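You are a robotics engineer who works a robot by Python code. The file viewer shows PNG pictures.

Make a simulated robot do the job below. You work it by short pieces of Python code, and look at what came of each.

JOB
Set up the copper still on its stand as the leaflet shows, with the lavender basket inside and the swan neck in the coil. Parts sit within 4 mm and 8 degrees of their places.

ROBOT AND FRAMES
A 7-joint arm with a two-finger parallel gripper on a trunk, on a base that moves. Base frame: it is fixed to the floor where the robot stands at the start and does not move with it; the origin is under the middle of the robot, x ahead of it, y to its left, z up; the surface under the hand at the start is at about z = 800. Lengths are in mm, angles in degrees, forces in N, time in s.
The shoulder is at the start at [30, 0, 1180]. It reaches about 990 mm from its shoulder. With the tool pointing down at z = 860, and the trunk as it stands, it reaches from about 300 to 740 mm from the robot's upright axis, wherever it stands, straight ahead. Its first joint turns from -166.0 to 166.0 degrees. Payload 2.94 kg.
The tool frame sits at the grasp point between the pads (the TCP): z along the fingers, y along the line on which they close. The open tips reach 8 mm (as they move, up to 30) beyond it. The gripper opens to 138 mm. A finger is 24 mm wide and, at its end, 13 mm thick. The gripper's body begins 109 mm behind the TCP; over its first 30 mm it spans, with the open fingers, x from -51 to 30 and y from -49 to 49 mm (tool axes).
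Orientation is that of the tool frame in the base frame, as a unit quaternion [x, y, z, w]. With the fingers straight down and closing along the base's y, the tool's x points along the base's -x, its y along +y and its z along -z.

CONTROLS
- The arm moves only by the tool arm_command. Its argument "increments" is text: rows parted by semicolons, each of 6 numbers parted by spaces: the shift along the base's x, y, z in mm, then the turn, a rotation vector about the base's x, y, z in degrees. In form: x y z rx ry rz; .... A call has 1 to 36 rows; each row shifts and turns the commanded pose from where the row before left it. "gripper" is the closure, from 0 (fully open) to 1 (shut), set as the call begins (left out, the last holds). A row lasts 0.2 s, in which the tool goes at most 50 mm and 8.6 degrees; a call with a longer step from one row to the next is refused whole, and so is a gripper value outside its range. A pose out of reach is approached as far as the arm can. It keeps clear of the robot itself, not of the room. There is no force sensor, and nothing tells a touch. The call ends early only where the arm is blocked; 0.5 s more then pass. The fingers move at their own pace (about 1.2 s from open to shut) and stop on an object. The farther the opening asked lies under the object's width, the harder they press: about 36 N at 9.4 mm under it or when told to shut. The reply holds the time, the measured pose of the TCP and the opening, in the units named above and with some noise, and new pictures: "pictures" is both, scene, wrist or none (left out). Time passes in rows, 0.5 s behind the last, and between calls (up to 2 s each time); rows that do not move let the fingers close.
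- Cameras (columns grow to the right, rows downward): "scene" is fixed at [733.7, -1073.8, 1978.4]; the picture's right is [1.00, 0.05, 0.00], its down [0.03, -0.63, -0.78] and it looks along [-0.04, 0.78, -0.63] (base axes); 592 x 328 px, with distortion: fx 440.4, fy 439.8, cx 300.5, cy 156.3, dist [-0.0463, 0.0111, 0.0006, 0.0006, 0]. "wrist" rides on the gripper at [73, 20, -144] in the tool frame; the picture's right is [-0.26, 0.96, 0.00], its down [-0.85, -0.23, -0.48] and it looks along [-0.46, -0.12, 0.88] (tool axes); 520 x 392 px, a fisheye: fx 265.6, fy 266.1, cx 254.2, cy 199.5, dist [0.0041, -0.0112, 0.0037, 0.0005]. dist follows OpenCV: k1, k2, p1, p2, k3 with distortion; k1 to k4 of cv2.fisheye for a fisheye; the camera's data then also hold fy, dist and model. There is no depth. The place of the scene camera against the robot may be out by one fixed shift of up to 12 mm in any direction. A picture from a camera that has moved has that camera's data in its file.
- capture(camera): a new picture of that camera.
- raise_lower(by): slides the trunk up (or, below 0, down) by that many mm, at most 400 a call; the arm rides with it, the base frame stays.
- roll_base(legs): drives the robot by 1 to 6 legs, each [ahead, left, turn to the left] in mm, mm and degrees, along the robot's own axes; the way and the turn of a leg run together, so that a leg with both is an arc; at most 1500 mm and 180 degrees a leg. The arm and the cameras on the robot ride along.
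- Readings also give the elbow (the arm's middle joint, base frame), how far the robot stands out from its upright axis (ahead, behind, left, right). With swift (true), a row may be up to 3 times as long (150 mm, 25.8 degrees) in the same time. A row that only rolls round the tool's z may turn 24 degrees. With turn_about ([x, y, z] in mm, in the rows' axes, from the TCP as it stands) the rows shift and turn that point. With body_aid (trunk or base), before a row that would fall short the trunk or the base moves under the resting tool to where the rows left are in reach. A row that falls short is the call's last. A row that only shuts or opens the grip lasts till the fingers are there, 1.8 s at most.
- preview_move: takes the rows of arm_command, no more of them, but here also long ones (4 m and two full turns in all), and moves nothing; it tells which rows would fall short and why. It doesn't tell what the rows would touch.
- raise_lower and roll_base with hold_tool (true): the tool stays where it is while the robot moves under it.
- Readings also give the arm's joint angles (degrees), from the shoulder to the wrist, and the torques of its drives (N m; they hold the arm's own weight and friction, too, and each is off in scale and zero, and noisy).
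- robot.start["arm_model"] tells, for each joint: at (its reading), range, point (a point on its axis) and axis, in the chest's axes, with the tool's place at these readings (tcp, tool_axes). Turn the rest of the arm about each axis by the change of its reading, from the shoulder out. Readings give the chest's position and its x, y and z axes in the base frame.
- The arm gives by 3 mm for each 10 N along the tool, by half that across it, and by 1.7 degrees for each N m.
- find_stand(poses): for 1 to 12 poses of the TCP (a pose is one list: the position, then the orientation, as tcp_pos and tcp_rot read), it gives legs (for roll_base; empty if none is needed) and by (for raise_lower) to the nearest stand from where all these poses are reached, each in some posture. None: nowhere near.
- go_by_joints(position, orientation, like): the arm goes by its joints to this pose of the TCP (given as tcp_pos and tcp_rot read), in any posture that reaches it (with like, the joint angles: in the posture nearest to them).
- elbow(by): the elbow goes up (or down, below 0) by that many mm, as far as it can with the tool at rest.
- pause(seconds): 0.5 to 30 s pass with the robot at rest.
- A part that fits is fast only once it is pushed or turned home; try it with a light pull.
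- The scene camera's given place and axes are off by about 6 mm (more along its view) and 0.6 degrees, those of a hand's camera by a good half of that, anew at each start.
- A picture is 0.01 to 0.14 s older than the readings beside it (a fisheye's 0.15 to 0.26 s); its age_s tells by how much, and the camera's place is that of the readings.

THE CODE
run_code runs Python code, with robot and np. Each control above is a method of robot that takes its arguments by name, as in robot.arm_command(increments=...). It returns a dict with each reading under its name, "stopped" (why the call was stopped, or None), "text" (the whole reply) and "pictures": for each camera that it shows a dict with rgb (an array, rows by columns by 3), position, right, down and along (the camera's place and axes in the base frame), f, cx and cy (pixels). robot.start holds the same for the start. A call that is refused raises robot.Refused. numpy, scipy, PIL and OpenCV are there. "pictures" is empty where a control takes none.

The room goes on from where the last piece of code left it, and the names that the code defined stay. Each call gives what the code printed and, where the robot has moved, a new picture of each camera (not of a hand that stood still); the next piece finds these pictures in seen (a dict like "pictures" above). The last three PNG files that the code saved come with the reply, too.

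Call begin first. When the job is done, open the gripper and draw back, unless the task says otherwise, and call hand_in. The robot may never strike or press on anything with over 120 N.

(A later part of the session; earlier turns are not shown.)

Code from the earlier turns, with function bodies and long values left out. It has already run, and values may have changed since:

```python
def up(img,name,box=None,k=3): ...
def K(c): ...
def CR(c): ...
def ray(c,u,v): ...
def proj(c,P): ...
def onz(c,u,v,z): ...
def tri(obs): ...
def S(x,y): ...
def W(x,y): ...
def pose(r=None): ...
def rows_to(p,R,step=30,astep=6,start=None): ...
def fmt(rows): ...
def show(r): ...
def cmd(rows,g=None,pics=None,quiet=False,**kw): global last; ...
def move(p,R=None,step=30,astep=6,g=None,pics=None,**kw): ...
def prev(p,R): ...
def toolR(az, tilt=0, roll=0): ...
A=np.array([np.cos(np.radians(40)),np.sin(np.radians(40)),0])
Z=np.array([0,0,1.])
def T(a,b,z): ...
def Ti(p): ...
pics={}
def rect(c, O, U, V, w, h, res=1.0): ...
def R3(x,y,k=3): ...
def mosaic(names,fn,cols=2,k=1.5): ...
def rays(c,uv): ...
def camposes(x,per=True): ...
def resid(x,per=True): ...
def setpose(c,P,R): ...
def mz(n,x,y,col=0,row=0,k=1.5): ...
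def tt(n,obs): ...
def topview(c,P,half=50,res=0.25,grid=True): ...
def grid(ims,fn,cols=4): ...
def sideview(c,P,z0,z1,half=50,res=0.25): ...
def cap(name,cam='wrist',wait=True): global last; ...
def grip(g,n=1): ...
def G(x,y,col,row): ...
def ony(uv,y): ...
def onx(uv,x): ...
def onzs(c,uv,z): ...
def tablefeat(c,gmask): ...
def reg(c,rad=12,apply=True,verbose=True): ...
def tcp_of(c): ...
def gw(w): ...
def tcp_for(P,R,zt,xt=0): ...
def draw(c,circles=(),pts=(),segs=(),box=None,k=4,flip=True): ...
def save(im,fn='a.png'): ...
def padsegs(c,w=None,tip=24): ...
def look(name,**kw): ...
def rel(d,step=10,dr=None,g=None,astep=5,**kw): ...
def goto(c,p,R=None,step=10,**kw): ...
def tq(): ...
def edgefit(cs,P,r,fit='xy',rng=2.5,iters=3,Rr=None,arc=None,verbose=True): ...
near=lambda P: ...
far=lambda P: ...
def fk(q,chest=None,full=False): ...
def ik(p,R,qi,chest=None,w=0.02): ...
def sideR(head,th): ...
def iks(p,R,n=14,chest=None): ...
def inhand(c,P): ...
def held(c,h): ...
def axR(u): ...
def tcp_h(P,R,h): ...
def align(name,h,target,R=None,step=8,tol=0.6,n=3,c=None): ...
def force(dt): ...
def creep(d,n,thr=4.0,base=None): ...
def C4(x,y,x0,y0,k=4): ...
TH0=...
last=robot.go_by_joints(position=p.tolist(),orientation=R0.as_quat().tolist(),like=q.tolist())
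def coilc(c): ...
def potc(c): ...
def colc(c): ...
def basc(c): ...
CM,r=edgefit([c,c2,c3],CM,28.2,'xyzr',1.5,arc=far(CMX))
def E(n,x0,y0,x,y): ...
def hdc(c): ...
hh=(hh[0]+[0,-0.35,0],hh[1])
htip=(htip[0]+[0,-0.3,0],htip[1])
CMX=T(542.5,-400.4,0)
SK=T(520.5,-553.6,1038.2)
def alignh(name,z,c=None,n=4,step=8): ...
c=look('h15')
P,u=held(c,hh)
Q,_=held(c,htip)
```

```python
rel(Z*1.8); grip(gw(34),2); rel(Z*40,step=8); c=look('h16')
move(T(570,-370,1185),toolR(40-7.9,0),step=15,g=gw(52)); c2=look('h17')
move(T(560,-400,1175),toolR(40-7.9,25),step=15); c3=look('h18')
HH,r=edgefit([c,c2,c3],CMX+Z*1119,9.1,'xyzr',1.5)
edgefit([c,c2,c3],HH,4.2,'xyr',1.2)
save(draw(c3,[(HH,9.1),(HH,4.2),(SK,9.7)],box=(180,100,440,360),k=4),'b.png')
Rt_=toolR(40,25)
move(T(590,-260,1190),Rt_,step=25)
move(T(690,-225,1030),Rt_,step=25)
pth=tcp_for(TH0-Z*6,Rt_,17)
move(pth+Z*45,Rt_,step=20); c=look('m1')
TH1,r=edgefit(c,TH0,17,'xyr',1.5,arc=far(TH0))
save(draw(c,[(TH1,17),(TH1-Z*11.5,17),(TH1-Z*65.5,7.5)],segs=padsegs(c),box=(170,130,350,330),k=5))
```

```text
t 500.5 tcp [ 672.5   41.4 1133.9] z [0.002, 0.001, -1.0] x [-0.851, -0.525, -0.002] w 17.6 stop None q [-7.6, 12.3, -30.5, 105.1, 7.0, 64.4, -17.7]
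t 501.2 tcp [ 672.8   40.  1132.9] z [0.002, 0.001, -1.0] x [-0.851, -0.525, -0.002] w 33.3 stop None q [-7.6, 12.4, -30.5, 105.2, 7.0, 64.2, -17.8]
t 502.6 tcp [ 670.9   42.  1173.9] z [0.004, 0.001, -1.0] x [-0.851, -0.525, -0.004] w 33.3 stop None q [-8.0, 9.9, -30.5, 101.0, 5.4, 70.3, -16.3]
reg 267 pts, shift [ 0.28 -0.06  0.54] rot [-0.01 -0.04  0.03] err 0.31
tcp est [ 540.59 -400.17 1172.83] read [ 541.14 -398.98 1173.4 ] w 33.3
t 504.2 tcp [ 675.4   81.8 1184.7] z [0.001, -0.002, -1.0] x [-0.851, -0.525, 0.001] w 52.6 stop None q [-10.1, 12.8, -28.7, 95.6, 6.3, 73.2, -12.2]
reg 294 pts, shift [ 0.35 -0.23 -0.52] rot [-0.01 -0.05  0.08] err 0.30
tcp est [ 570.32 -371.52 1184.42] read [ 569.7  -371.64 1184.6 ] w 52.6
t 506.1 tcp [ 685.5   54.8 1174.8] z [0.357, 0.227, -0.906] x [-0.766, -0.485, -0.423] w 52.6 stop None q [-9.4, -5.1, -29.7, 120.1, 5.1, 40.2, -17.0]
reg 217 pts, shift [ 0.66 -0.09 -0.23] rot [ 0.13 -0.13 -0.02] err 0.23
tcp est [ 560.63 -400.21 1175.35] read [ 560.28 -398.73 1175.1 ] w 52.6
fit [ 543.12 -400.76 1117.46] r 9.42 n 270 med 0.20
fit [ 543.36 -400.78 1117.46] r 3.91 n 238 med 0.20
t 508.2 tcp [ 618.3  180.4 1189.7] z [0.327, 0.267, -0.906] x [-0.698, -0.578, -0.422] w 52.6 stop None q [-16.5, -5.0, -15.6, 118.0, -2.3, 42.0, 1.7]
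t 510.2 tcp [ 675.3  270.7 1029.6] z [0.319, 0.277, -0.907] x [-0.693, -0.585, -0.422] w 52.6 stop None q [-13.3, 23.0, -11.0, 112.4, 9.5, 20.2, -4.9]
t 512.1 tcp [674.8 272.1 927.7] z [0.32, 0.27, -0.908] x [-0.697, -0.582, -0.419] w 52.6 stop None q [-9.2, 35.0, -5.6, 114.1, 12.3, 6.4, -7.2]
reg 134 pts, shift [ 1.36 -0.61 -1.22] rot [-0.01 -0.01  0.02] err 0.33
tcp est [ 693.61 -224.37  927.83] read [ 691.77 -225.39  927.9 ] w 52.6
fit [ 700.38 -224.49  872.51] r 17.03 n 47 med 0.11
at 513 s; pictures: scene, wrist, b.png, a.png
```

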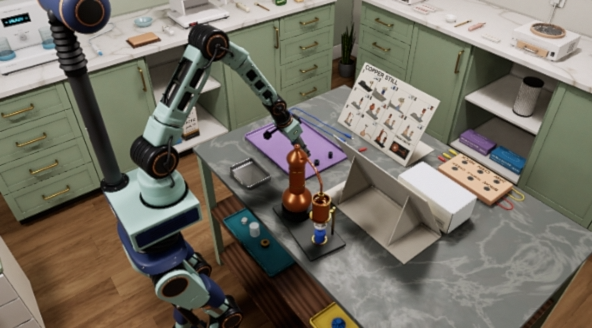

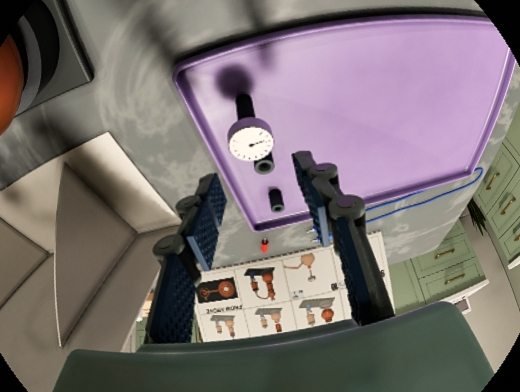

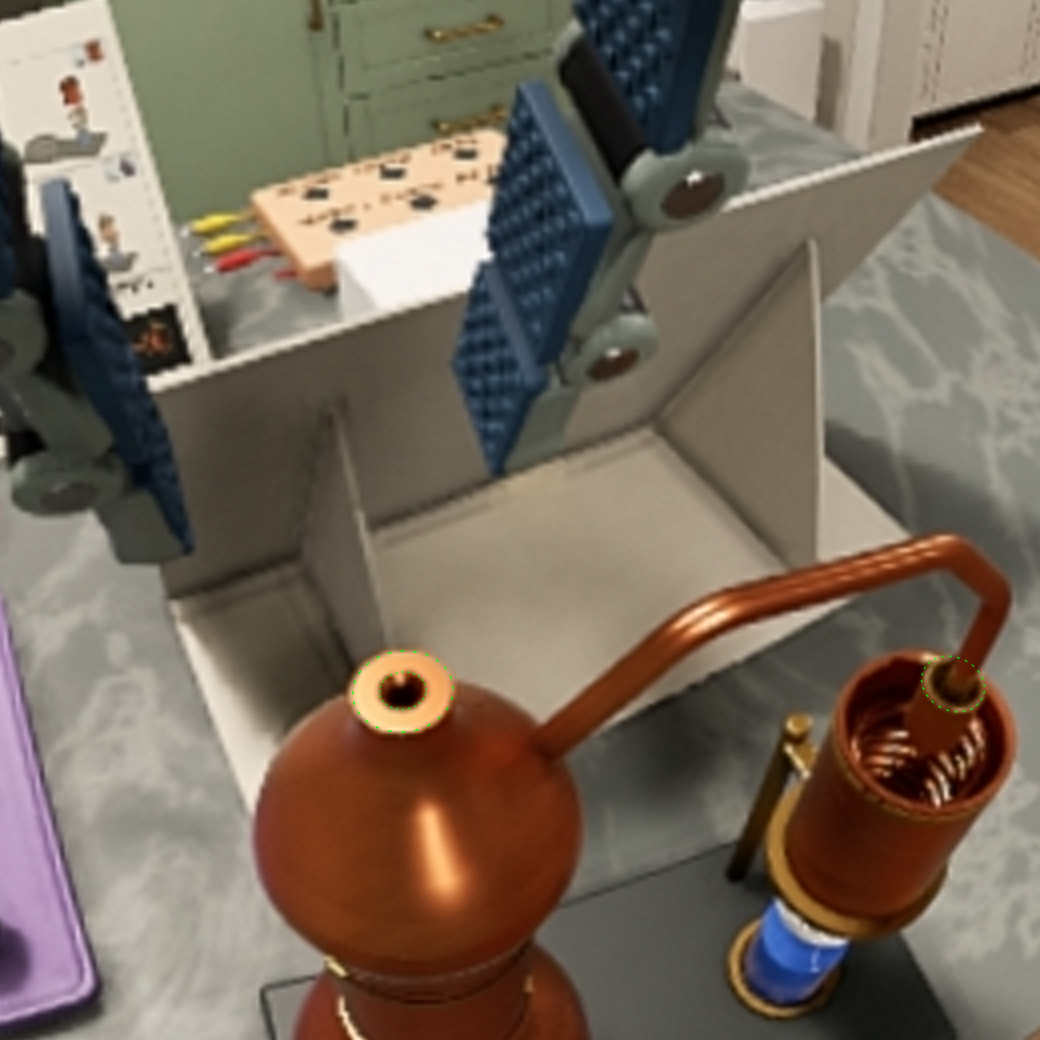

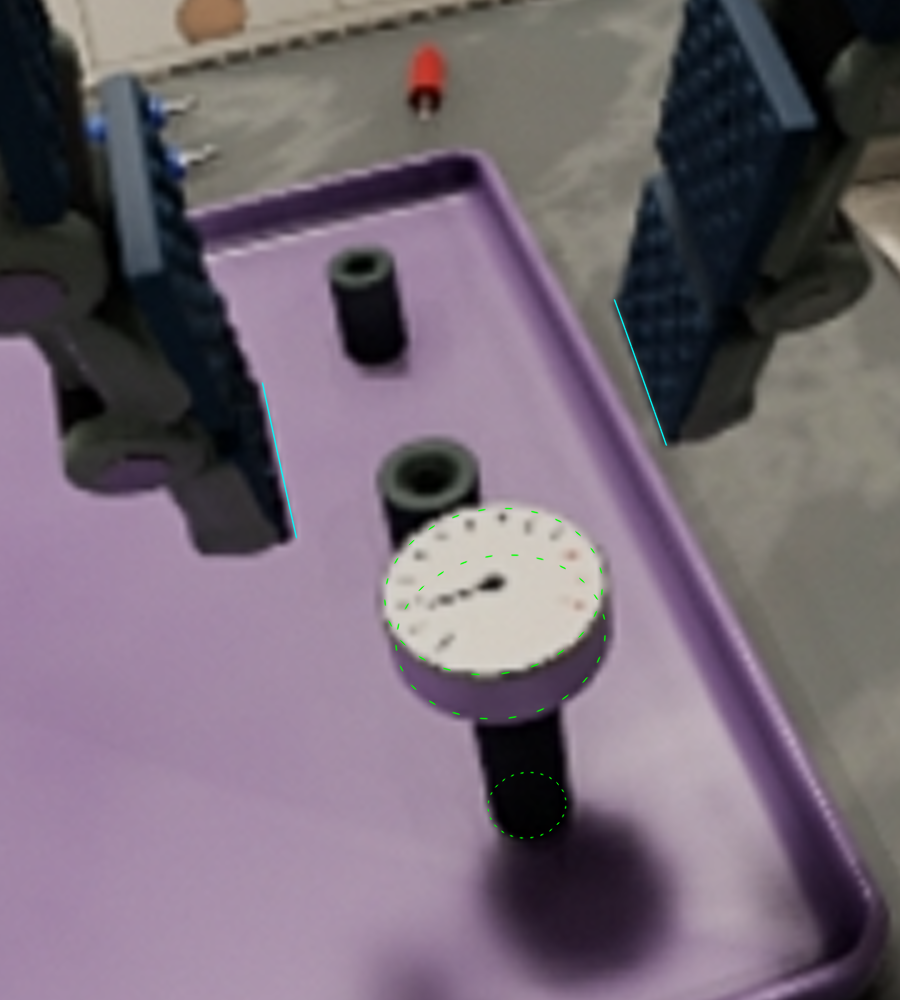

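```python
Rt_=toolR(40,16); TH1=T(700.2,-224.8,872.5)
pth=tcp_for(TH1-Z*6,Rt_,16)
goto(c,pth+Z*25,Rt_,step=8,astep=3); c=look('m2')
TH2,r=edgefit(c,TH1,17,'xyr',1.5,arc=far(TH0))
goto(c,pth,Rt_,step=6); c=look('m3')
TH2,r=edgefit(c,TH1,17,'xyr',1.5,arc=far(TH0))
p,R=tcp_of(c); e=R.inv().apply(TH2-Z*6-p); print(e)
if abs(e[1])>0.6: rel(R.apply([0,e[1],0])); c=look('m3'); p,R=tcp_of(c); print(R.inv().apply(TH2-Z*6-p))
save(draw(c,[(TH2,17),(TH2-Z*11.5,17),(TH2-Z*65.5,7.5)],segs=padsegs(c),box=(170,130,350,330),k=5))
```

```text
t 513.6 tcp [678.2 271.8 906.7] z [0.214, 0.175, -0.961] x [-0.735, -0.619, -0.277] w 52.6 stop None q [-11.6, 40.0, -9.4, 105.4, 13.6, 19.4, -7.8]
reg 154 pts, shift [ 1.45  0.23 -0.31] rot [ 0.08 -0.06 -0.07] err 0.36
tcp est [ 695.04 -226.01  906.88] read [ 693.88 -227.69  906.5 ] w 52.6
fit [ 700.11 -224.66  872.5 ] r 17.03 n 47 med 0.19
t 515.5 tcp [677.8 274.5 882.5] z [0.216, 0.175, -0.96] x [-0.736, -0.617, -0.279] w 52.6 stop None q [-10.7, 43.1, -8.2, 105.0, 14.1, 16.5, -8.1]
reg 137 pts, shift [ 0.57 -0.33 -0.5 ] rot [-0.03 -0.04 -0.06] err 0.37
tcp est [ 695.91 -225.35  881.63] read [ 695.59 -225.34  882.5 ] w 52.6
fit [ 700.44 -224.74  872.5 ] r 17.13 n 48 med 0.11
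[-0.14  0.69 15.79]
t 516.5 tcp [676.2 274.8 881.4] z [0.219, 0.175, -0.96] x [-0.734, -0.619, -0.28] w 52.6 stop None q [-10.9, 43.2, -8.2, 105.1, 14.1, 16.4, -8.0]
reg 138 pts, shift [ 1.1   0.53 -0.16] rot [ 0.01 -0.04  0.03] err 0.35
tcp est [ 695.81 -224.01  880.57] read [ 694.52 -224.44  881.4 ] w 52.6
[-0.54 -0.66 14.8 ]
at 517 s; pictures: scene, wrist, a.png
```

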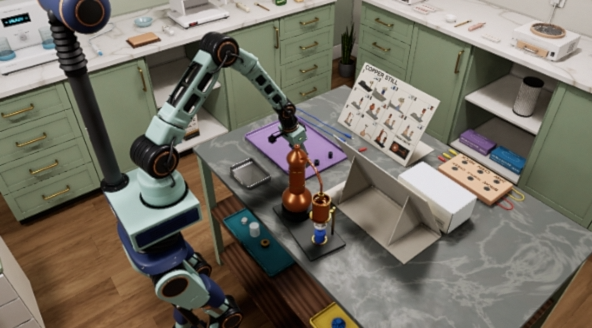

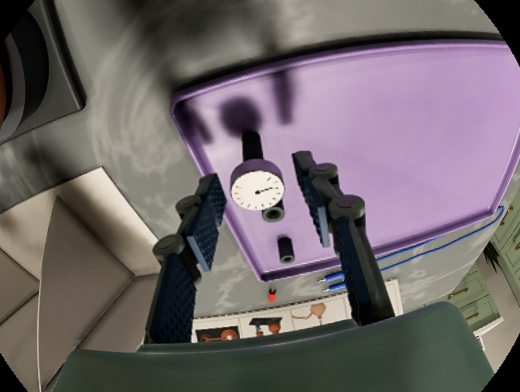

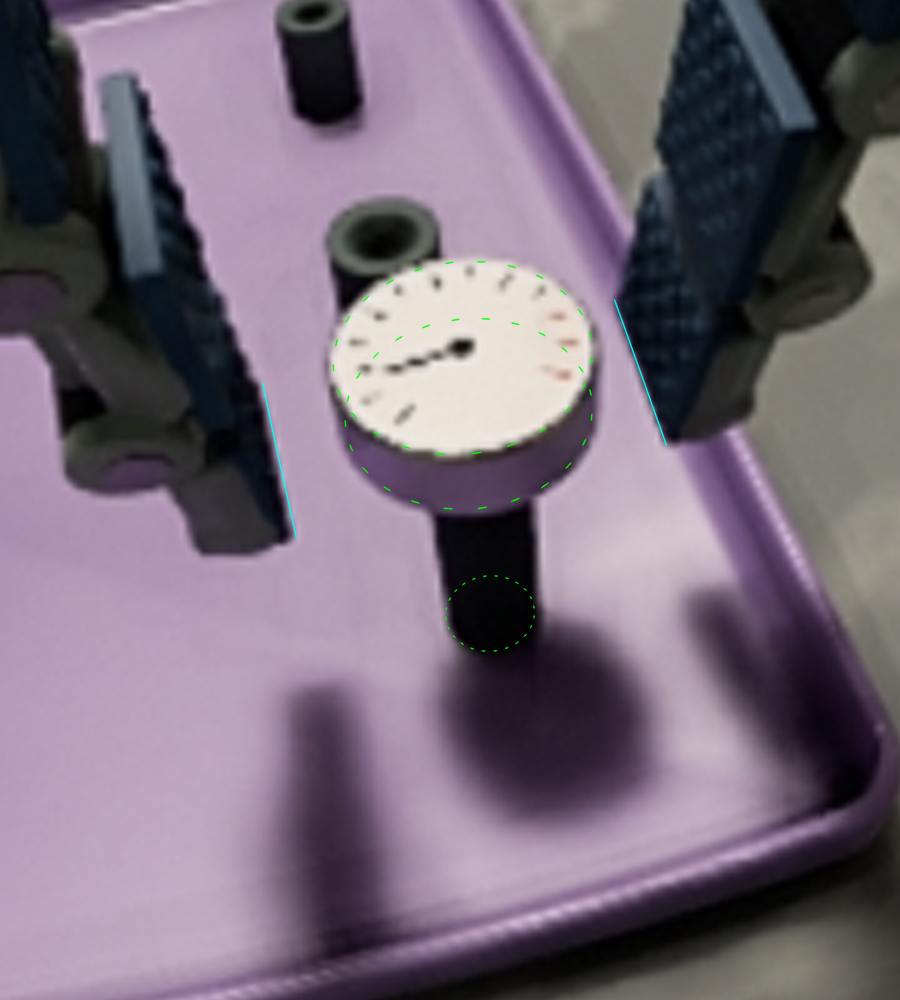

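```python
rel(T(0,-0.5,0))
grip(gw(29),2); c=look('m4')
TH3,r=edgefit(c,TH2,17,'xy',1.5,arc=lambda c,U:abs(U@A)>0.45)
hm=inhand(c,TH3); print(hm)
b=creep(Z*5,4,thr=5)
rel(Z*45,step=6); c=look('m5')
rel(Z*40,step=10); c=look('m6'); cap('m6s',cam='scene',wait=False)
def thc(c):
    P,u=held(c,hm); Rr=axR(u); G=(0,255,0)
    return [(P,17,G,Rr),(P-u*11.8,17.3,G,Rr),(P-u*55,2.5,(255,0,0),Rr),(P-u*60,2.5,G,Rr),(P-u*65,2.5,(0,0,255),Rr)]
grid([draw(pics[n],thc(pics[n]),box=(225,170,305,280),k=7) for n in('m4','m5','m6')],'a.png',3)
P,u=held(c,hm); save(sideview(c,P,P[2]-80,P[2]+20,25,0.1),'b.png'); print(Ti(P))
```

```text
t 517.2 tcp [676.3 274.5 881.4] z [0.219, 0.175, -0.96] x [-0.734, -0.619, -0.28] w 52.6 stop None q [-10.9, 43.2, -8.2, 105.1, 14.1, 16.4, -8.0]
t 518.4 tcp [677.4 274.1 881.3] z [0.207, 0.174, -0.963] x [-0.739, -0.618, -0.27] w 35.3 stop None q [-10.5, 43.2, -8.0, 104.7, 14.1, 17.3, -8.2]
reg 127 pts, shift [ 0.62 -1.16 -1.2 ] rot [ 0.04  0.03 -0.05] err 0.35
tcp est [ 695.51 -224.99  881.83] read [ 695.11 -225.45  881.3 ] w 35.3
fit [ 700.95 -224.99  872.5 ] r 17.00 n 57 med 0.30
(array([-2.72,  0.02, 10.45]), array([-0.27, -0.  , -0.96]))
0 [ 694.72 -223.43  887.  ] F [0. 0. 0.] 35.3
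1 [ 694.97 -224.68  892.  ] F [ 0.9  0.3 -0.9] 35.3
2 [ 694.8  -224.41  896.3 ] F [ 0.6  0.2 -0.6] 35.3
3 [ 694.47 -223.09  903.1 ] F [ 1.  -0.5  0.1] 35.3
t 523.2 tcp [678.3 274.1 946.1] z [0.207, 0.172, -0.963] x [-0.739, -0.618, -0.27] w 35.3 stop None q [-12.4, 35.7, -10.6, 104.9, 12.3, 24.7, -6.5]
reg 162 pts, shift [ 0.7  -0.56  0.15] rot [-0.    0.03 -0.01] err 0.33
tcp est [ 695.62 -225.59  946.06] read [ 695.47 -226.41  946.1 ] w 35.3
t 524.9 tcp [677.4 275.9 985.9] z [0.206, 0.174, -0.963] x [-0.737, -0.619, -0.27] w 35.3 stop None q [-13.7, 31.7, -12.1, 103.7, 10.8, 29.9, -5.1]
reg 201 pts, shift [1.11 0.05 0.64] rot [0.09 0.06 0.  ] err 0.31
tcp est [ 696.88 -224.    986.41] read [ 696.4  -224.06  985.6 ] w 35.3
[ 702.32 -223.98  977.08]
at 525 s; pictures: scene, wrist, a.png, b.png
```

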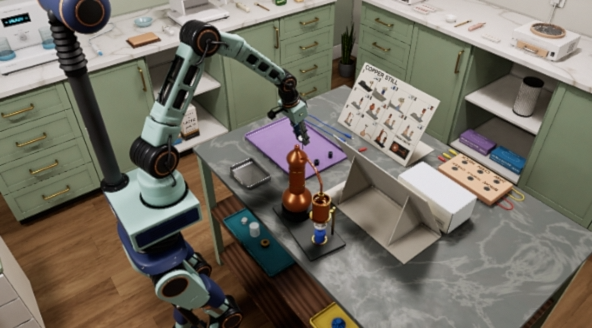

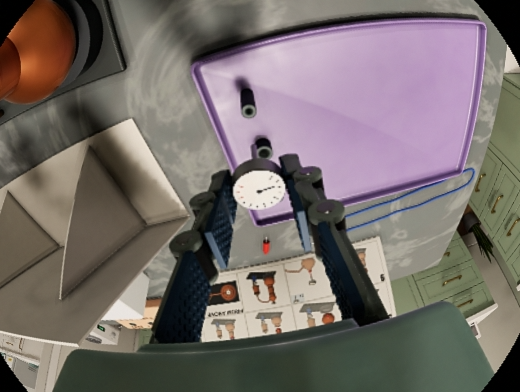

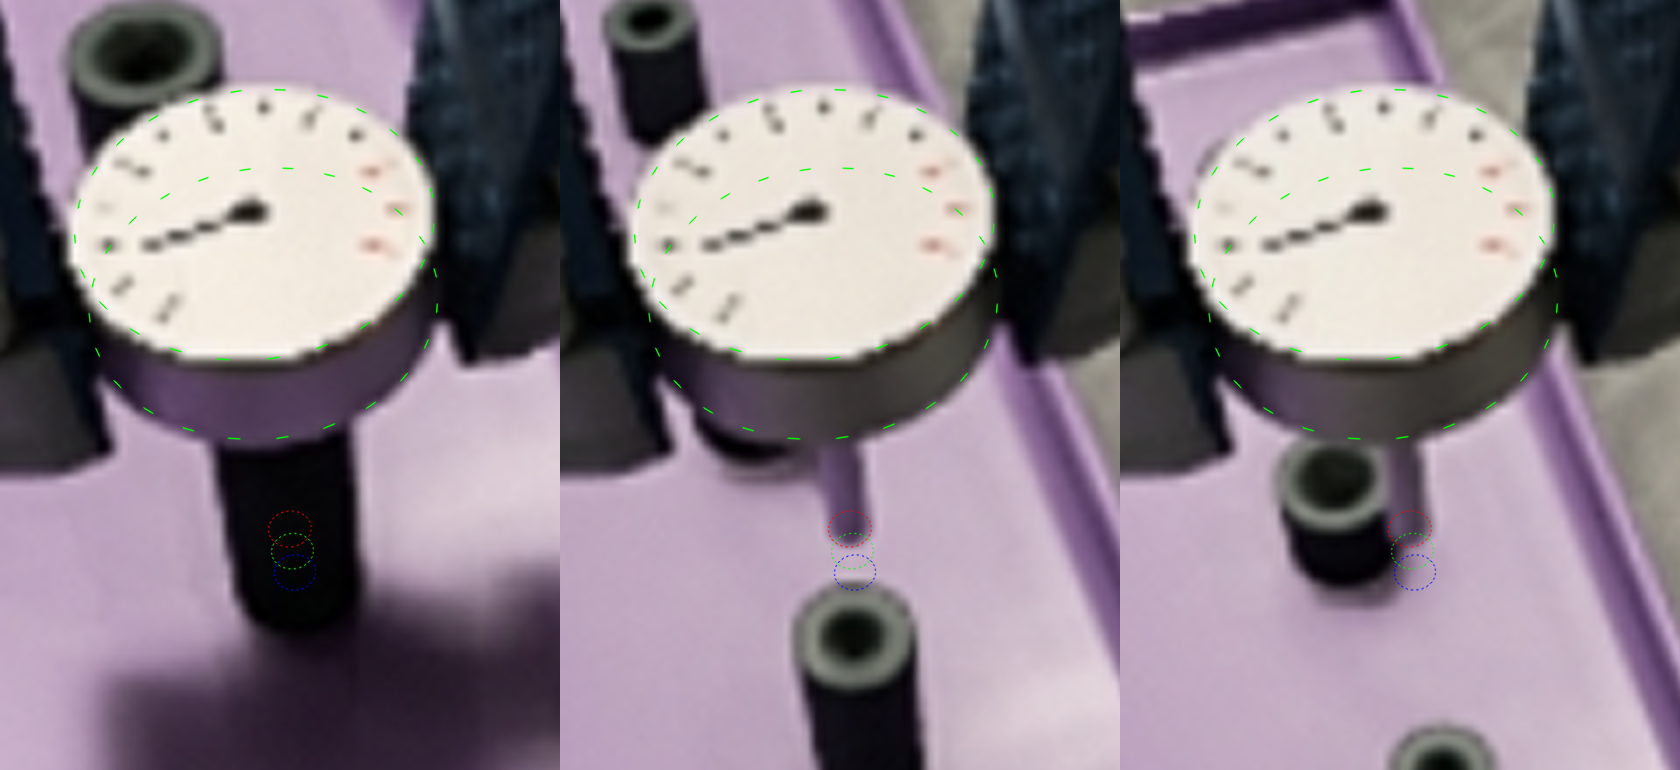

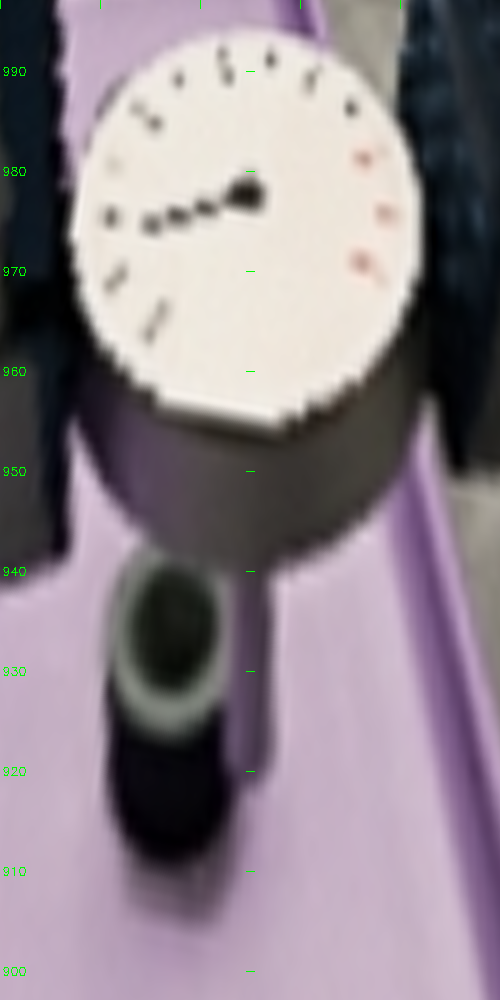

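```python
P,u=held(pics['m6'],hm); p,R=tcp_of(pics['m6']); hmt=(R.inv().apply(P-u*55.5-p),hm[1])
Rt2=toolR(40-7.9,16)
move(T(640,-225,1120),Rt_,step=25)
move(T(590,-260,1220),Rt_,step=25)
HH=T(543.0,-400.7,1118.2)
move(tcp_h(HH+Z*25,Rt2,hmt),Rt2,step=18)
c=look('m7'); P,u=held(c,hmt); print(Ti(P),Ti(u))
edgefit(c,HH,9.2,'xyr',1.5)
c=align('m8',hmt,HH+Z*8,c=c,step=6,tol=0.5)
edgefit(c,HH,9.2,'xyr',1.5)
grid([draw(pics[n],thc(pics[n])[:3]+[(HH,9.2,(255,255,0)),(HH,4,(255,255,0))],box=(220,170,310,290),k=8) for n in('m7','m8')],'a.png',2)
```

```text
t 527.1 tcp [ 634.7  236.  1120.5] z [0.211, 0.18, -0.961] x [-0.737, -0.616, -0.277] w 35.3 stop None q [-18.2, 12.1, -15.7, 108.2, 3.7, 44.0, 0.3]
t 528.6 tcp [ 617.2  180.8 1218.9] z [0.214, 0.181, -0.96] x [-0.735, -0.618, -0.281] w 35.3 stop None q [-16.9, -0.3, -16.8, 105.7, 0.2, 58.4, -0.7]
t 530.9 tcp [ 669.6   39.6 1210.7] z [0.236, 0.147, -0.961] x [-0.812, -0.513, -0.278] w 35.3 stop None q [-6.8, -4.2, -26.9, 110.8, 1.9, 57.3, -14.1]
reg 260 pts, shift [ 0.02 -0.34  0.29] rot [ 0.13 -0.05 -0.03] err 0.27
tcp est [ 538.91 -400.85 1210.74] read [ 538.67 -399.91 1210.7 ] w 35.3
[ 544.75 -401.7  1145.94] [-0.01  0.    1.  ]
fit [ 542.5  -400.46 1118.2 ] r 9.51 n 90 med 0.10
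  part at [ 544.75 -401.7  1145.94] err [ -1.75   1.   -19.74] tilt [0.1 0.4 0. ]
reg 248 pts, shift [ 0.01 -0.5   0.27] rot [ 0.18 -0.06 -0.12] err 0.26
tcp est [ 536.49 -400.67 1190.2 ] read [ 536.12 -399.99 1190.5 ] w 35.3
  part at [ 542.34 -401.48 1125.41] err [0.66 0.78 0.79] tilt [0.07 0.41 0.  ]
reg 241 pts, shift [1.03 0.49 0.49] rot [ 0.08 -0.11 -0.  ] err 0.24
tcp est [ 537.11 -399.85 1190.12] read [ 537.16 -398.91 1189.4 ] w 35.3
  part at [ 542.96 -400.66 1125.33] err [ 0.04 -0.04  0.87] tilt [0.07 0.41 0.  ]
fit [ 542.69 -400.66 1118.2 ] r 9.36 n 85 med 0.19
at 534 s; pictures: scene, wrist, a.png
```

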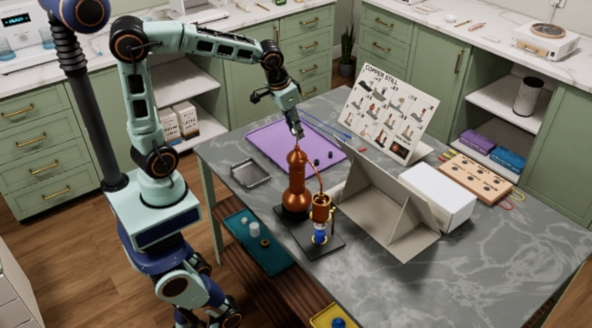

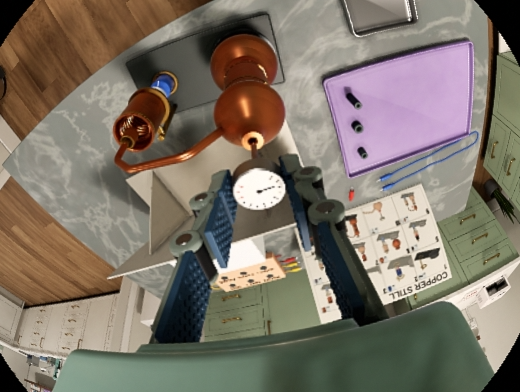

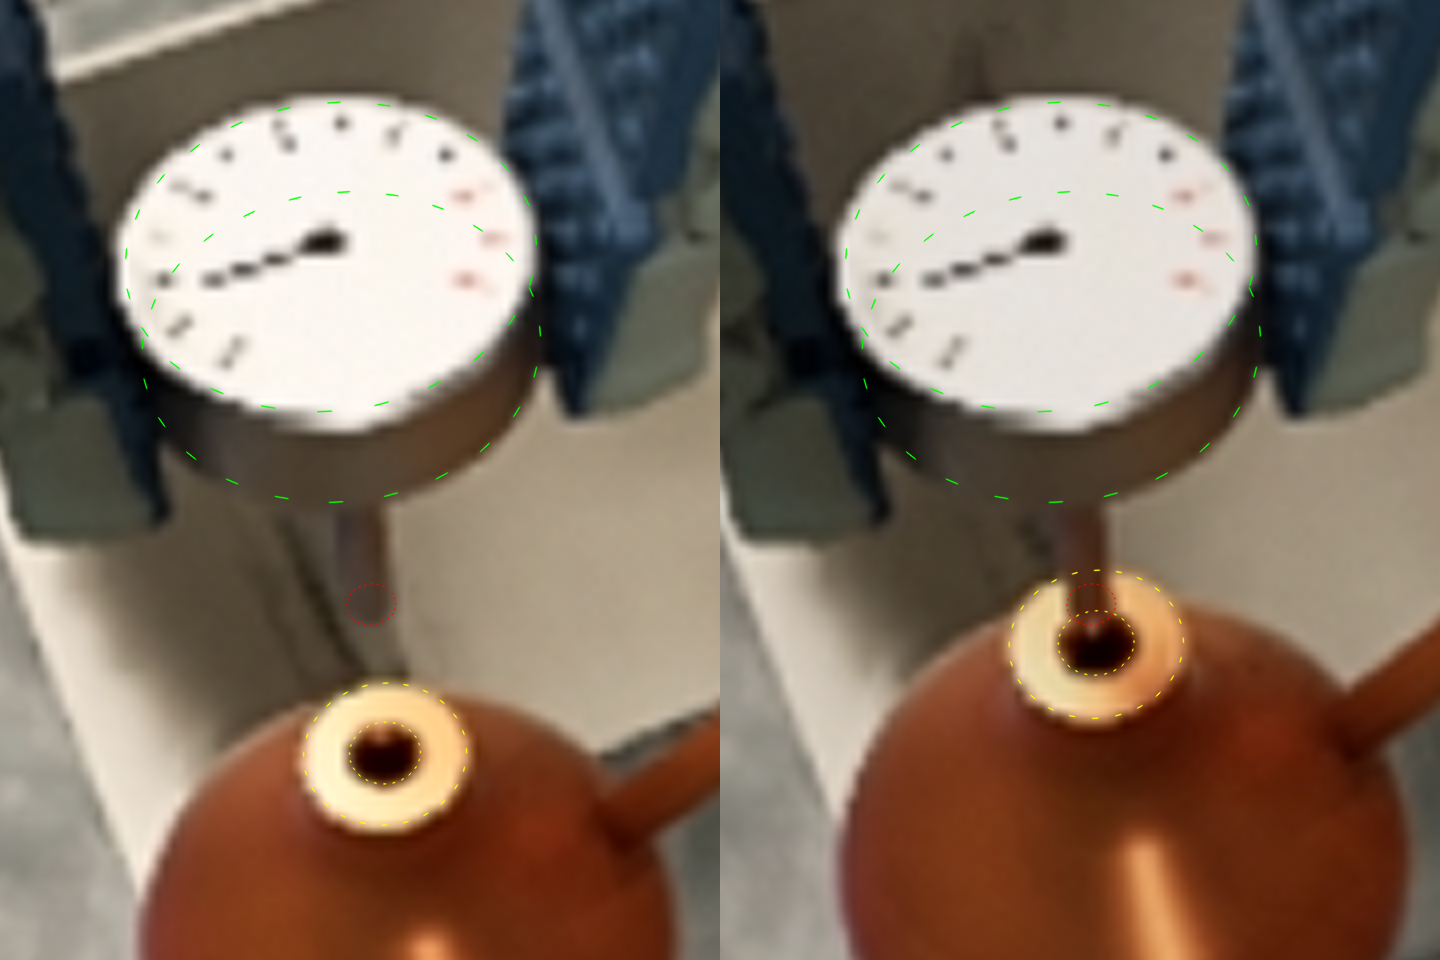

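```python
rel(T(-0.5,-0.3,-2))
b=creep(-Z*1.5,8,thr=2.2)
c=look('m9'); P,u=held(c,hmt); print(Ti(P),Ti(u))
edgefit(c,HH,9.2,'xyr',1.5,arc=lambda c,U:(U@A)<0.3)
save(draw(c,thc(c)[:3]+[(HH,9.2,(255,255,0)),(HH,4,(255,255,0))],box=(220,170,310,290),k=8))
```

```text
t 534.4 tcp [ 668.2   38.4 1189.2] z [0.236, 0.147, -0.961] x [-0.811, -0.515, -0.278] w 35.3 stop None q [-6.6, -3.7, -26.9, 113.9, 2.3, 53.8, -14.5]
0 [ 537.02 -398.92 1186.9 ] F [0. 0. 0.] 35.3
1 [ 537.63 -398.65 1184.2 ] F [ 0.3  0.  -0.1] 35.3
2 [ 536.28 -400.26 1184.1 ] F [ 0.3 -0.1 -0.1] 35.3
3 [ 536.41 -398.4  1182.7 ] F [ 0.2  0.2 -0.1] 35.3
4 [ 537.1 -398.2 1180.6] F [ 0.5 -0.1 -0.8] 35.3
5 [ 536.48 -399.25 1180.3 ] F [-0.3  0.   0.6] 35.3
6 [ 536.99 -398.64 1177.7 ] F [-0.   0.1  0.2] 35.3
7 [ 536.67 -399.02 1176.3 ] F [ 0.3  0.1 -0.6] 35.3
reg 232 pts, shift [ 0.58 -0.6   0.67] rot [ 0.08 -0.04  0.03] err 0.25
tcp est [ 537.18 -399.44 1176.4 ] read [ 536.67 -399.02 1176.3 ] w 35.3
[ 543.02 -400.29 1111.61] [-0.01  0.    1.  ]
fit [ 542.81 -400.35 1118.2 ] r 9.34 n 48 med 0.12
at 539 s; pictures: scene, wrist, a.png
```

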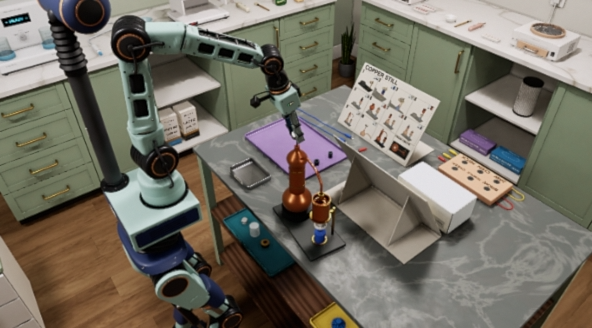

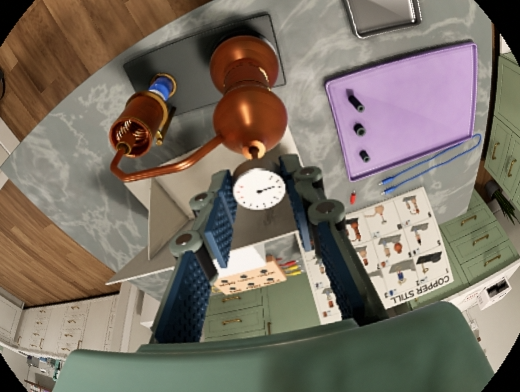

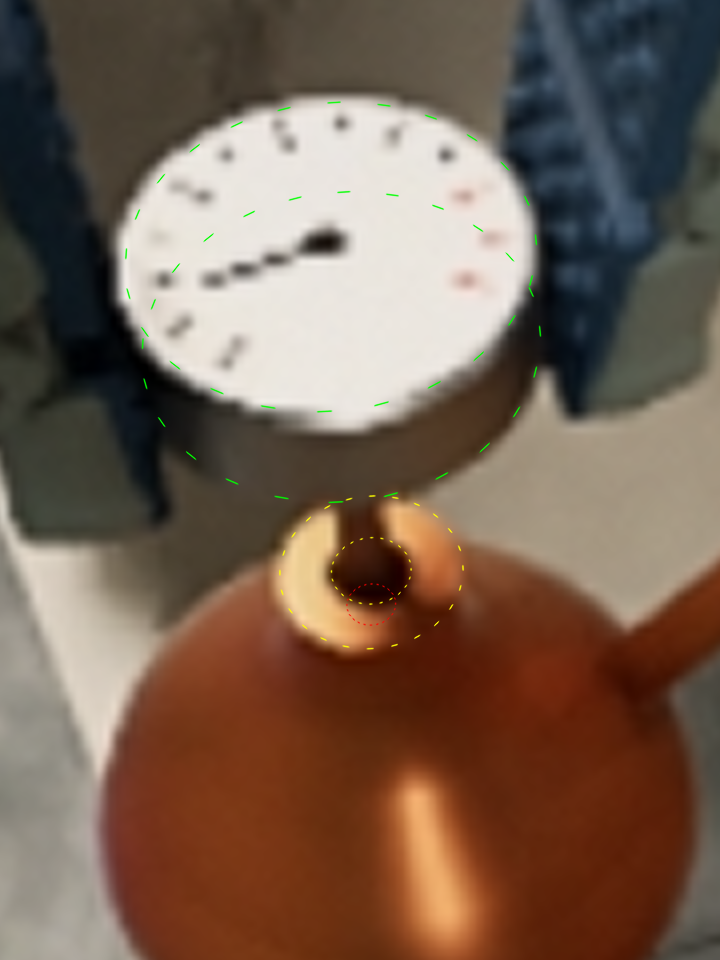

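```python
b=creep(T(0.02,-0.03,-3),9,thr=2.5)
c=look('m10'); P,u=held(c,hmt); print(Ti(P),Ti(u))
b=creep(-Z*1.5,10,thr=2.8)
c=look('m11'); P,u=held(c,hmt); print(Ti(P),Ti(u),Ti(held(c,hm)[0]))
save(draw(c,thc(c)[:2]+[(HH-Z*51,35,(255,255,0)),(SK,9.7)],box=(200,150,440,320),k=5))
```

```text
0 [ 536.24 -399.7  1173.6 ] F [0. 0. 0.] 35.3
1 [ 537.36 -398.82 1170.3 ] F [-0.4 -0.1  0.6] 35.3
2 [ 536.41 -398.4  1169.5 ] F [-0.9  0.1  2.9] 35.3
touch
reg 247 pts, shift [0.33 0.51 0.67] rot [ 0.07 -0.06 -0.08] err 0.26
tcp est [ 536.96 -399.55 1168.52] read [ 536.33 -398.34 1169.3 ] w 35.3
[ 542.86 -400.4  1103.73] [-0.01  0.    1.  ]
0 [ 537.05 -398.42 1167.4 ] F [0. 0. 0.] 35.3
1 [ 537.67 -399.86 1165.3 ] F [-0.2 -0.2  1.2] 35.3
2 [ 536.66 -398.88 1164.2 ] F [ 0.1 -0.3  1.1] 35.3
3 [ 536.41 -398.4  1162.1 ] F [ 0.7 -0.8  0. ] 35.3
4 [ 536.41 -398.4  1162.  ] F [-0.3 -0.5  2.3] 35.3
5 [ 535.74 -398.11 1160.9 ] F [-0.4 -0.1  4. ] 35.3
touch
reg 240 pts, shift [ 1.12 -0.36 -0.14] rot [ 0.07 -0.04 -0.01] err 0.24
tcp est [ 536.68 -399.19 1161.17] read [ 535.68 -398.18 1160.8 ] w 35.3
[ 542.73 -400.1  1096.4 ] [-0.01  0.    1.  ] [ 542.16 -399.94 1151.9 ]
at 545 s; pictures: scene, wrist, a.png
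```

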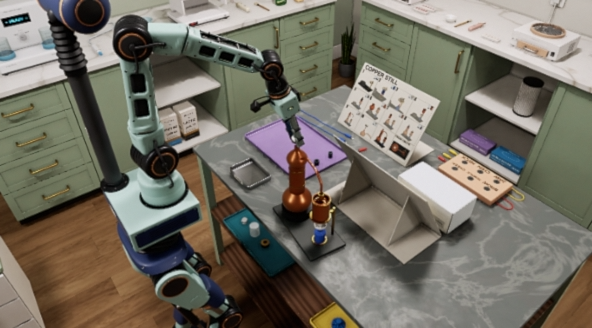

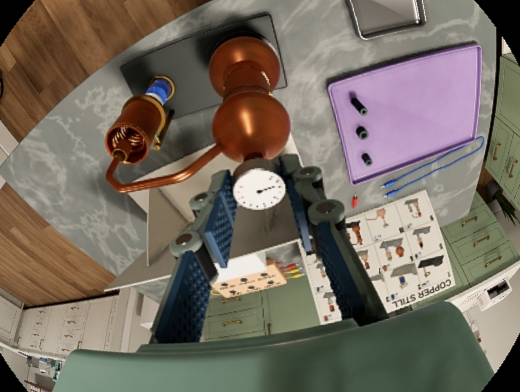

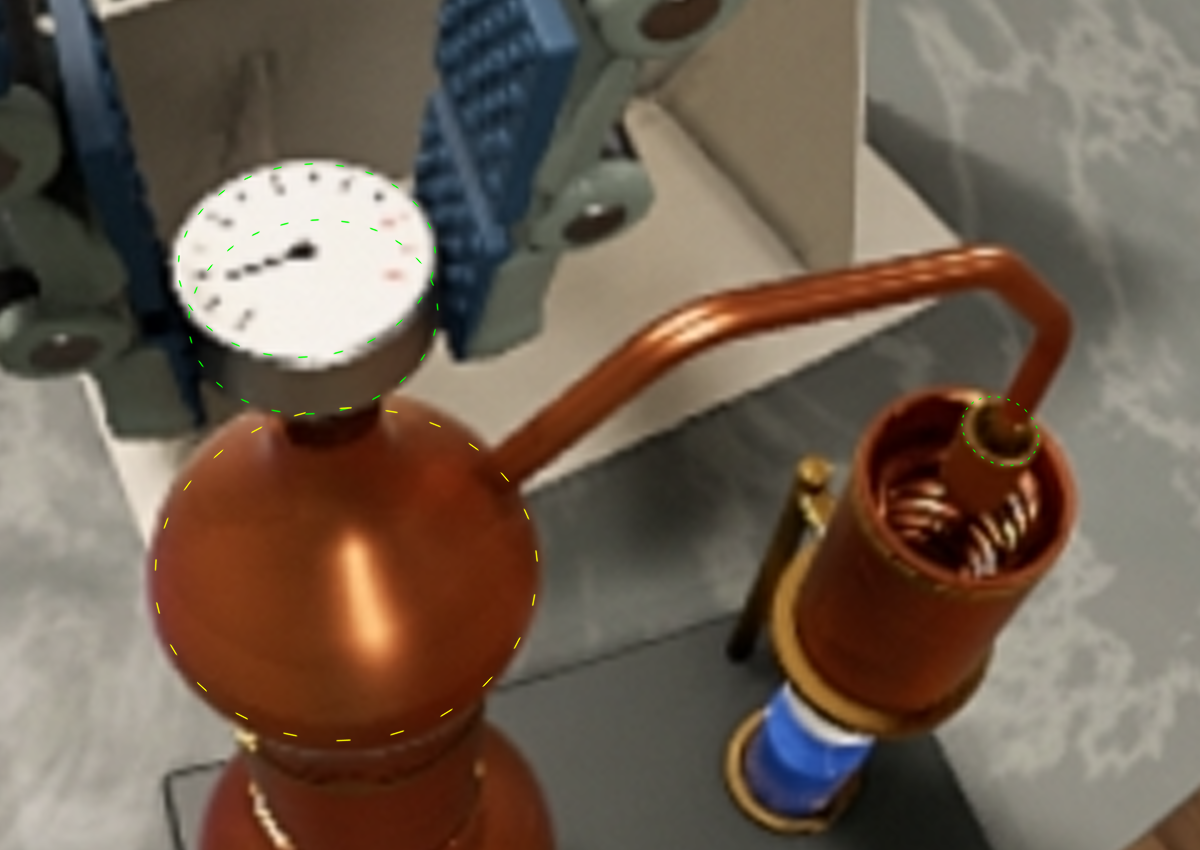

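```python
for n in ['m7','m8','m9','m10','m11']:
    c=pics[n]; print(n,c['tq'],np.round(Ti(force(np.array(c['tq'])-np.array(pics['m9']['tq']))),1),Ti(held(c,hmt)[0]))
print(last['joint angles'])
for n in ['m8','m9','m10','m11']:
    edgefit(pics[n],HH-Z*51,35.8,'xyr',2,arc=lambda c,U:(U@A)<0.3)
for n in ['m6','m9','m11']:
    P,u=held(pics[n],hm); Q,_=edgefit(pics[n],P,17.2,'xy',1.5,arc=lambda c,U:(U@A)>0.3,verbose=False); print(n,Ti(Q-P))
```

```text
m7 [-0.55, -8.05, -0.63, -10.41, 0.19, -0.52, 0.1] [ 0.1  0.1 -0.8] [ 544.75 -401.7  1145.94]
m8 [-0.1, -8.11, -0.58, -9.99, 0.18, -0.54, 0.07] [ 0.1  0.3 -0.1] [ 542.96 -400.66 1125.33]
m9 [-0.5, -8.13, -0.56, -9.92, 0.22, -0.54, 0.1] [0. 0. 0.] [ 543.02 -400.29 1111.61]
m10 [-0.19, -7.57, -0.62, -9.05, 0.18, -0.39, 0.08] [0.2 0.1 1.8] [ 542.86 -400.4  1103.73]
m11 [-0.27, -6.81, -0.58, -7.98, 0.06, -0.1, 0.07] [0.8 0.  3.9] [ 542.73 -400.1  1096.4 ]
[-6.3, -2.2, -27.2, 117.4, 3.6, 49.0, -15.9]
fit [ 542.39 -400.61 1067.2 ] r 35.58 n 48 med 0.11
fit [ 542.34 -400.3  1067.2 ] r 35.52 n 49 med 0.18
fit [ 542.34 -400.29 1067.2 ] r 35.53 n 51 med 0.19
fit [ 542.09 -399.94 1067.2 ] r 35.50 n 50 med 0.19
m6 [0.5  0.11 0.  ]
m9 [0.88 0.31 0.  ]
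m11 [0.89 0.33 0.  ]
at 545 s; pictures: none, as the robot has not moved
```

```python
t9=np.array(pics['m9']['tq'])
rel(T(0.4,-0.5,0))
b=creep(-Z*1.5,18,thr=12,base=t9)
c=look('m12'); P,u=held(c,hmt); print(Ti(P),Ti(u),Ti(held(c,hm)[0]))
P,u=held(c,hm); Q,_=edgefit(c,P,17.2,'xy',1.5,arc=lambda c,U:(U@A)>0.3,verbose=False); print(Ti(Q-P))
edgefit(c,HH-Z*51,35.8,'xyr',2,arc=lambda c,U:(U@A)<0.3)
save(draw(c,thc(c)[:2]+[(HH-Z*51,35,(255,255,0)),(SK,9.7)],box=(200,150,440,320),k=5))
```

```text
t 545.1 tcp [ 666.3   39.3 1160.8] z [0.234, 0.146, -0.961] x [-0.814, -0.511, -0.276] w 35.3 stop None q [-6.3, -2.2, -27.2, 117.4, 3.6, 49.0, -15.9]
0 [ 537.39 -398.32 1159.5 ] F [-1.4  1.3  7.1] 35.3
1 [ 536.27 -399.34 1158.4 ] F [-0.6  0.6  8.1] 35.3
2 [ 535.35 -399.35 1157.1 ] F [-0.3  0.3  7. ] 35.3
3 [ 537.49 -399.44 1154.4 ] F [-1.3  0.7  6.9] 35.3
4 [ 536.19 -399.13 1153.6 ] F [0.4 0.1 5.6] 35.3
5 [ 537.59 -399.01 1151.6 ] F [ 0.7 -0.4  6.1] 35.3
6 [ 535.71 -398.61 1151.4 ] F [-1.2  0.7  7.6] 35.3
7 [ 535.68 -399.89 1149.3 ] F [-0.1  0.1  6.6] 35.3
8 [ 536.83 -397.59 1147.7 ] F [-1.3 -0.3  5.4] 35.3
9 [ 536.07 -398.65 1146.2 ] F [-0.7  0.8  5.2] 35.3
10 [ 538.01 -398.05 1144.2 ] F [-1.3 -0.9  6.3] 35.3
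11 [ 536.51 -400.45 1144.6 ] F [-0.1 -0.1  6.9] 35.3
12 [ 536.39 -400.61 1144.6 ] F [0.8 1.1 9. ] 35.3
13 [ 536.39 -400.61 1144.6 ] F [-0.5  0.5 14.4] 35.3
touch
reg 242 pts, shift [ 1.23 -0.49  1.48] rot [ 0.1  -0.   -0.11] err 0.24
tcp est [ 536.9  -399.8  1144.24] read [ 536.39 -400.61 1144.6 ] w 35.3
[ 543.25 -400.62 1079.49] [-0.01  0.    1.  ] [ 542.43 -400.54 1134.99]
[0.97 0.35 0.  ]
fit [ 541.94 -400.2  1067.2 ] r 35.29 n 48 med 0.21
at 552 s; pictures: scene, wrist, a.png
```

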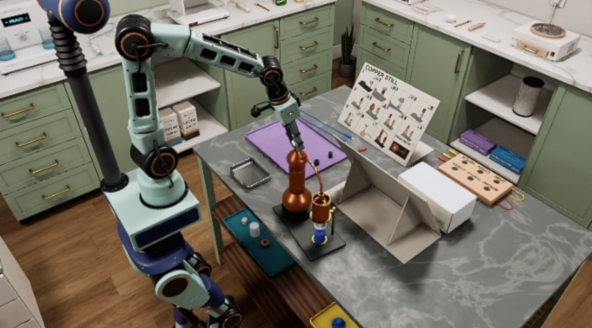

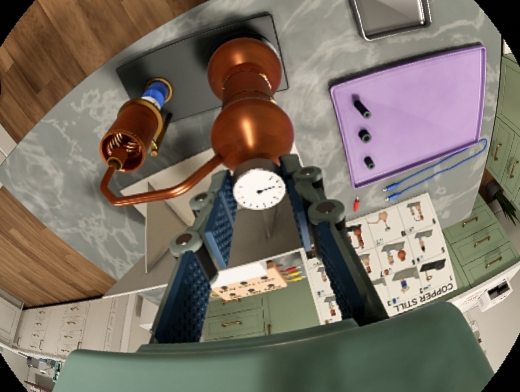

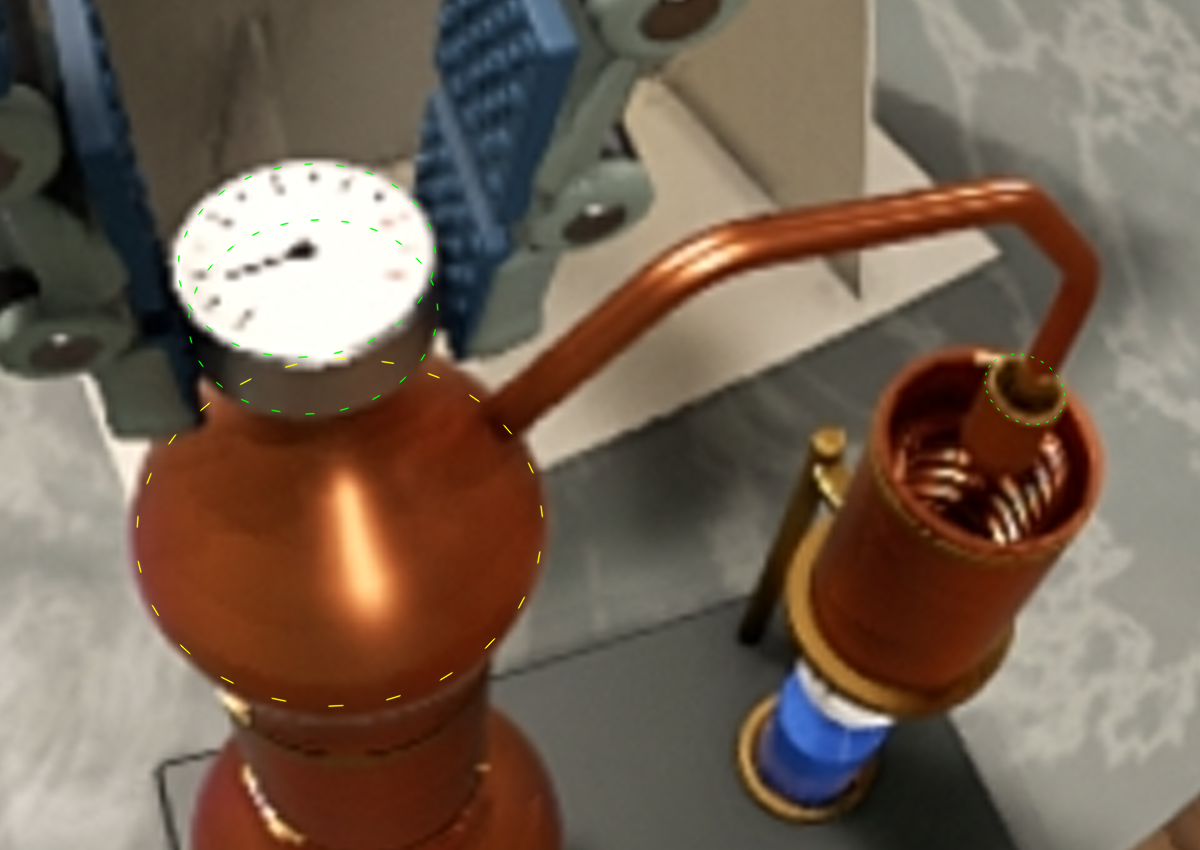

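```python
b=creep(-Z*1.2,2,thr=19,base=t9)
c=look('m13'); print(Ti(held(c,hm)[0]))
rel(Z*5,step=2.5); print(Ti(force(tq()-t9)))
grip(gw(52),2); c=look('m14')
rel(Z*50,step=10); c2=look('m15')
DT,r=edgefit([c,c2],HH+Z*16.8,17.2,'xyzr',2,arc=far(HH))
save(draw(c2,[(DT,17.2),(SK,9.7)],box=(180,130,440,350),k=4))
```

```text
0 [ 536.39 -400.61 1144.5 ] F [-0.9  0.7 16.8] 35.3
1 [ 535.01 -399.45 1143.4 ] F [-1.2  0.5 17.9] 35.3
reg 246 pts, shift [0.19 0.04 0.1 ] rot [ 0.13 -0.02 -0.03] err 0.25
tcp est [ 537.09 -400.08 1143.31] read [ 535.08 -399.51 1143.1 ] w 35.3
[ 542.64 -400.83 1134.08]
t 554.4 tcp [ 666.7   37.9 1143.2] z [0.239, 0.149, -0.959] x [-0.812, -0.511, -0.282] w 35.3 stop None q [-6.0, -1.1, -27.4, 119.5, 4.7, 45.7, -17.1]
[ 1.06 -0.37  5.86]
t 555.2 tcp [ 666.7   39.5 1141.1] z [0.231, 0.149, -0.961] x [-0.814, -0.512, -0.275] w 52.3 stop None q [-5.9, -0.6, -27.5, 119.4, 5.2, 45.9, -17.6]
reg 238 pts, shift [ 1.12 -1.57  1.07] rot [ 0.09 -0.02 -0.03] err 0.27
tcp est [ 537.19 -400.07 1140.49] read [ 536.11 -398.29 1141.3 ] w 52.3
t 557.2 tcp [ 666.8   37.7 1190.1] z [0.231, 0.149, -0.961] x [-0.814, -0.512, -0.275] w 52.3 stop None q [-6.0, -3.8, -26.5, 113.8, 2.6, 54.2, -14.8]
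reg 241 pts, shift [ 0.82 -0.43  0.11] rot [ 0.12  0.03 -0.02] err 0.25
tcp est [ 536.15 -399.71 1190.56] read [ 535.33 -399.85 1190.  ] w 52.3
fit [ 538.01 -399.07 1140.57] r 16.63 n 88 med 0.20
at 558 s; pictures: scene, wrist, a.png
```

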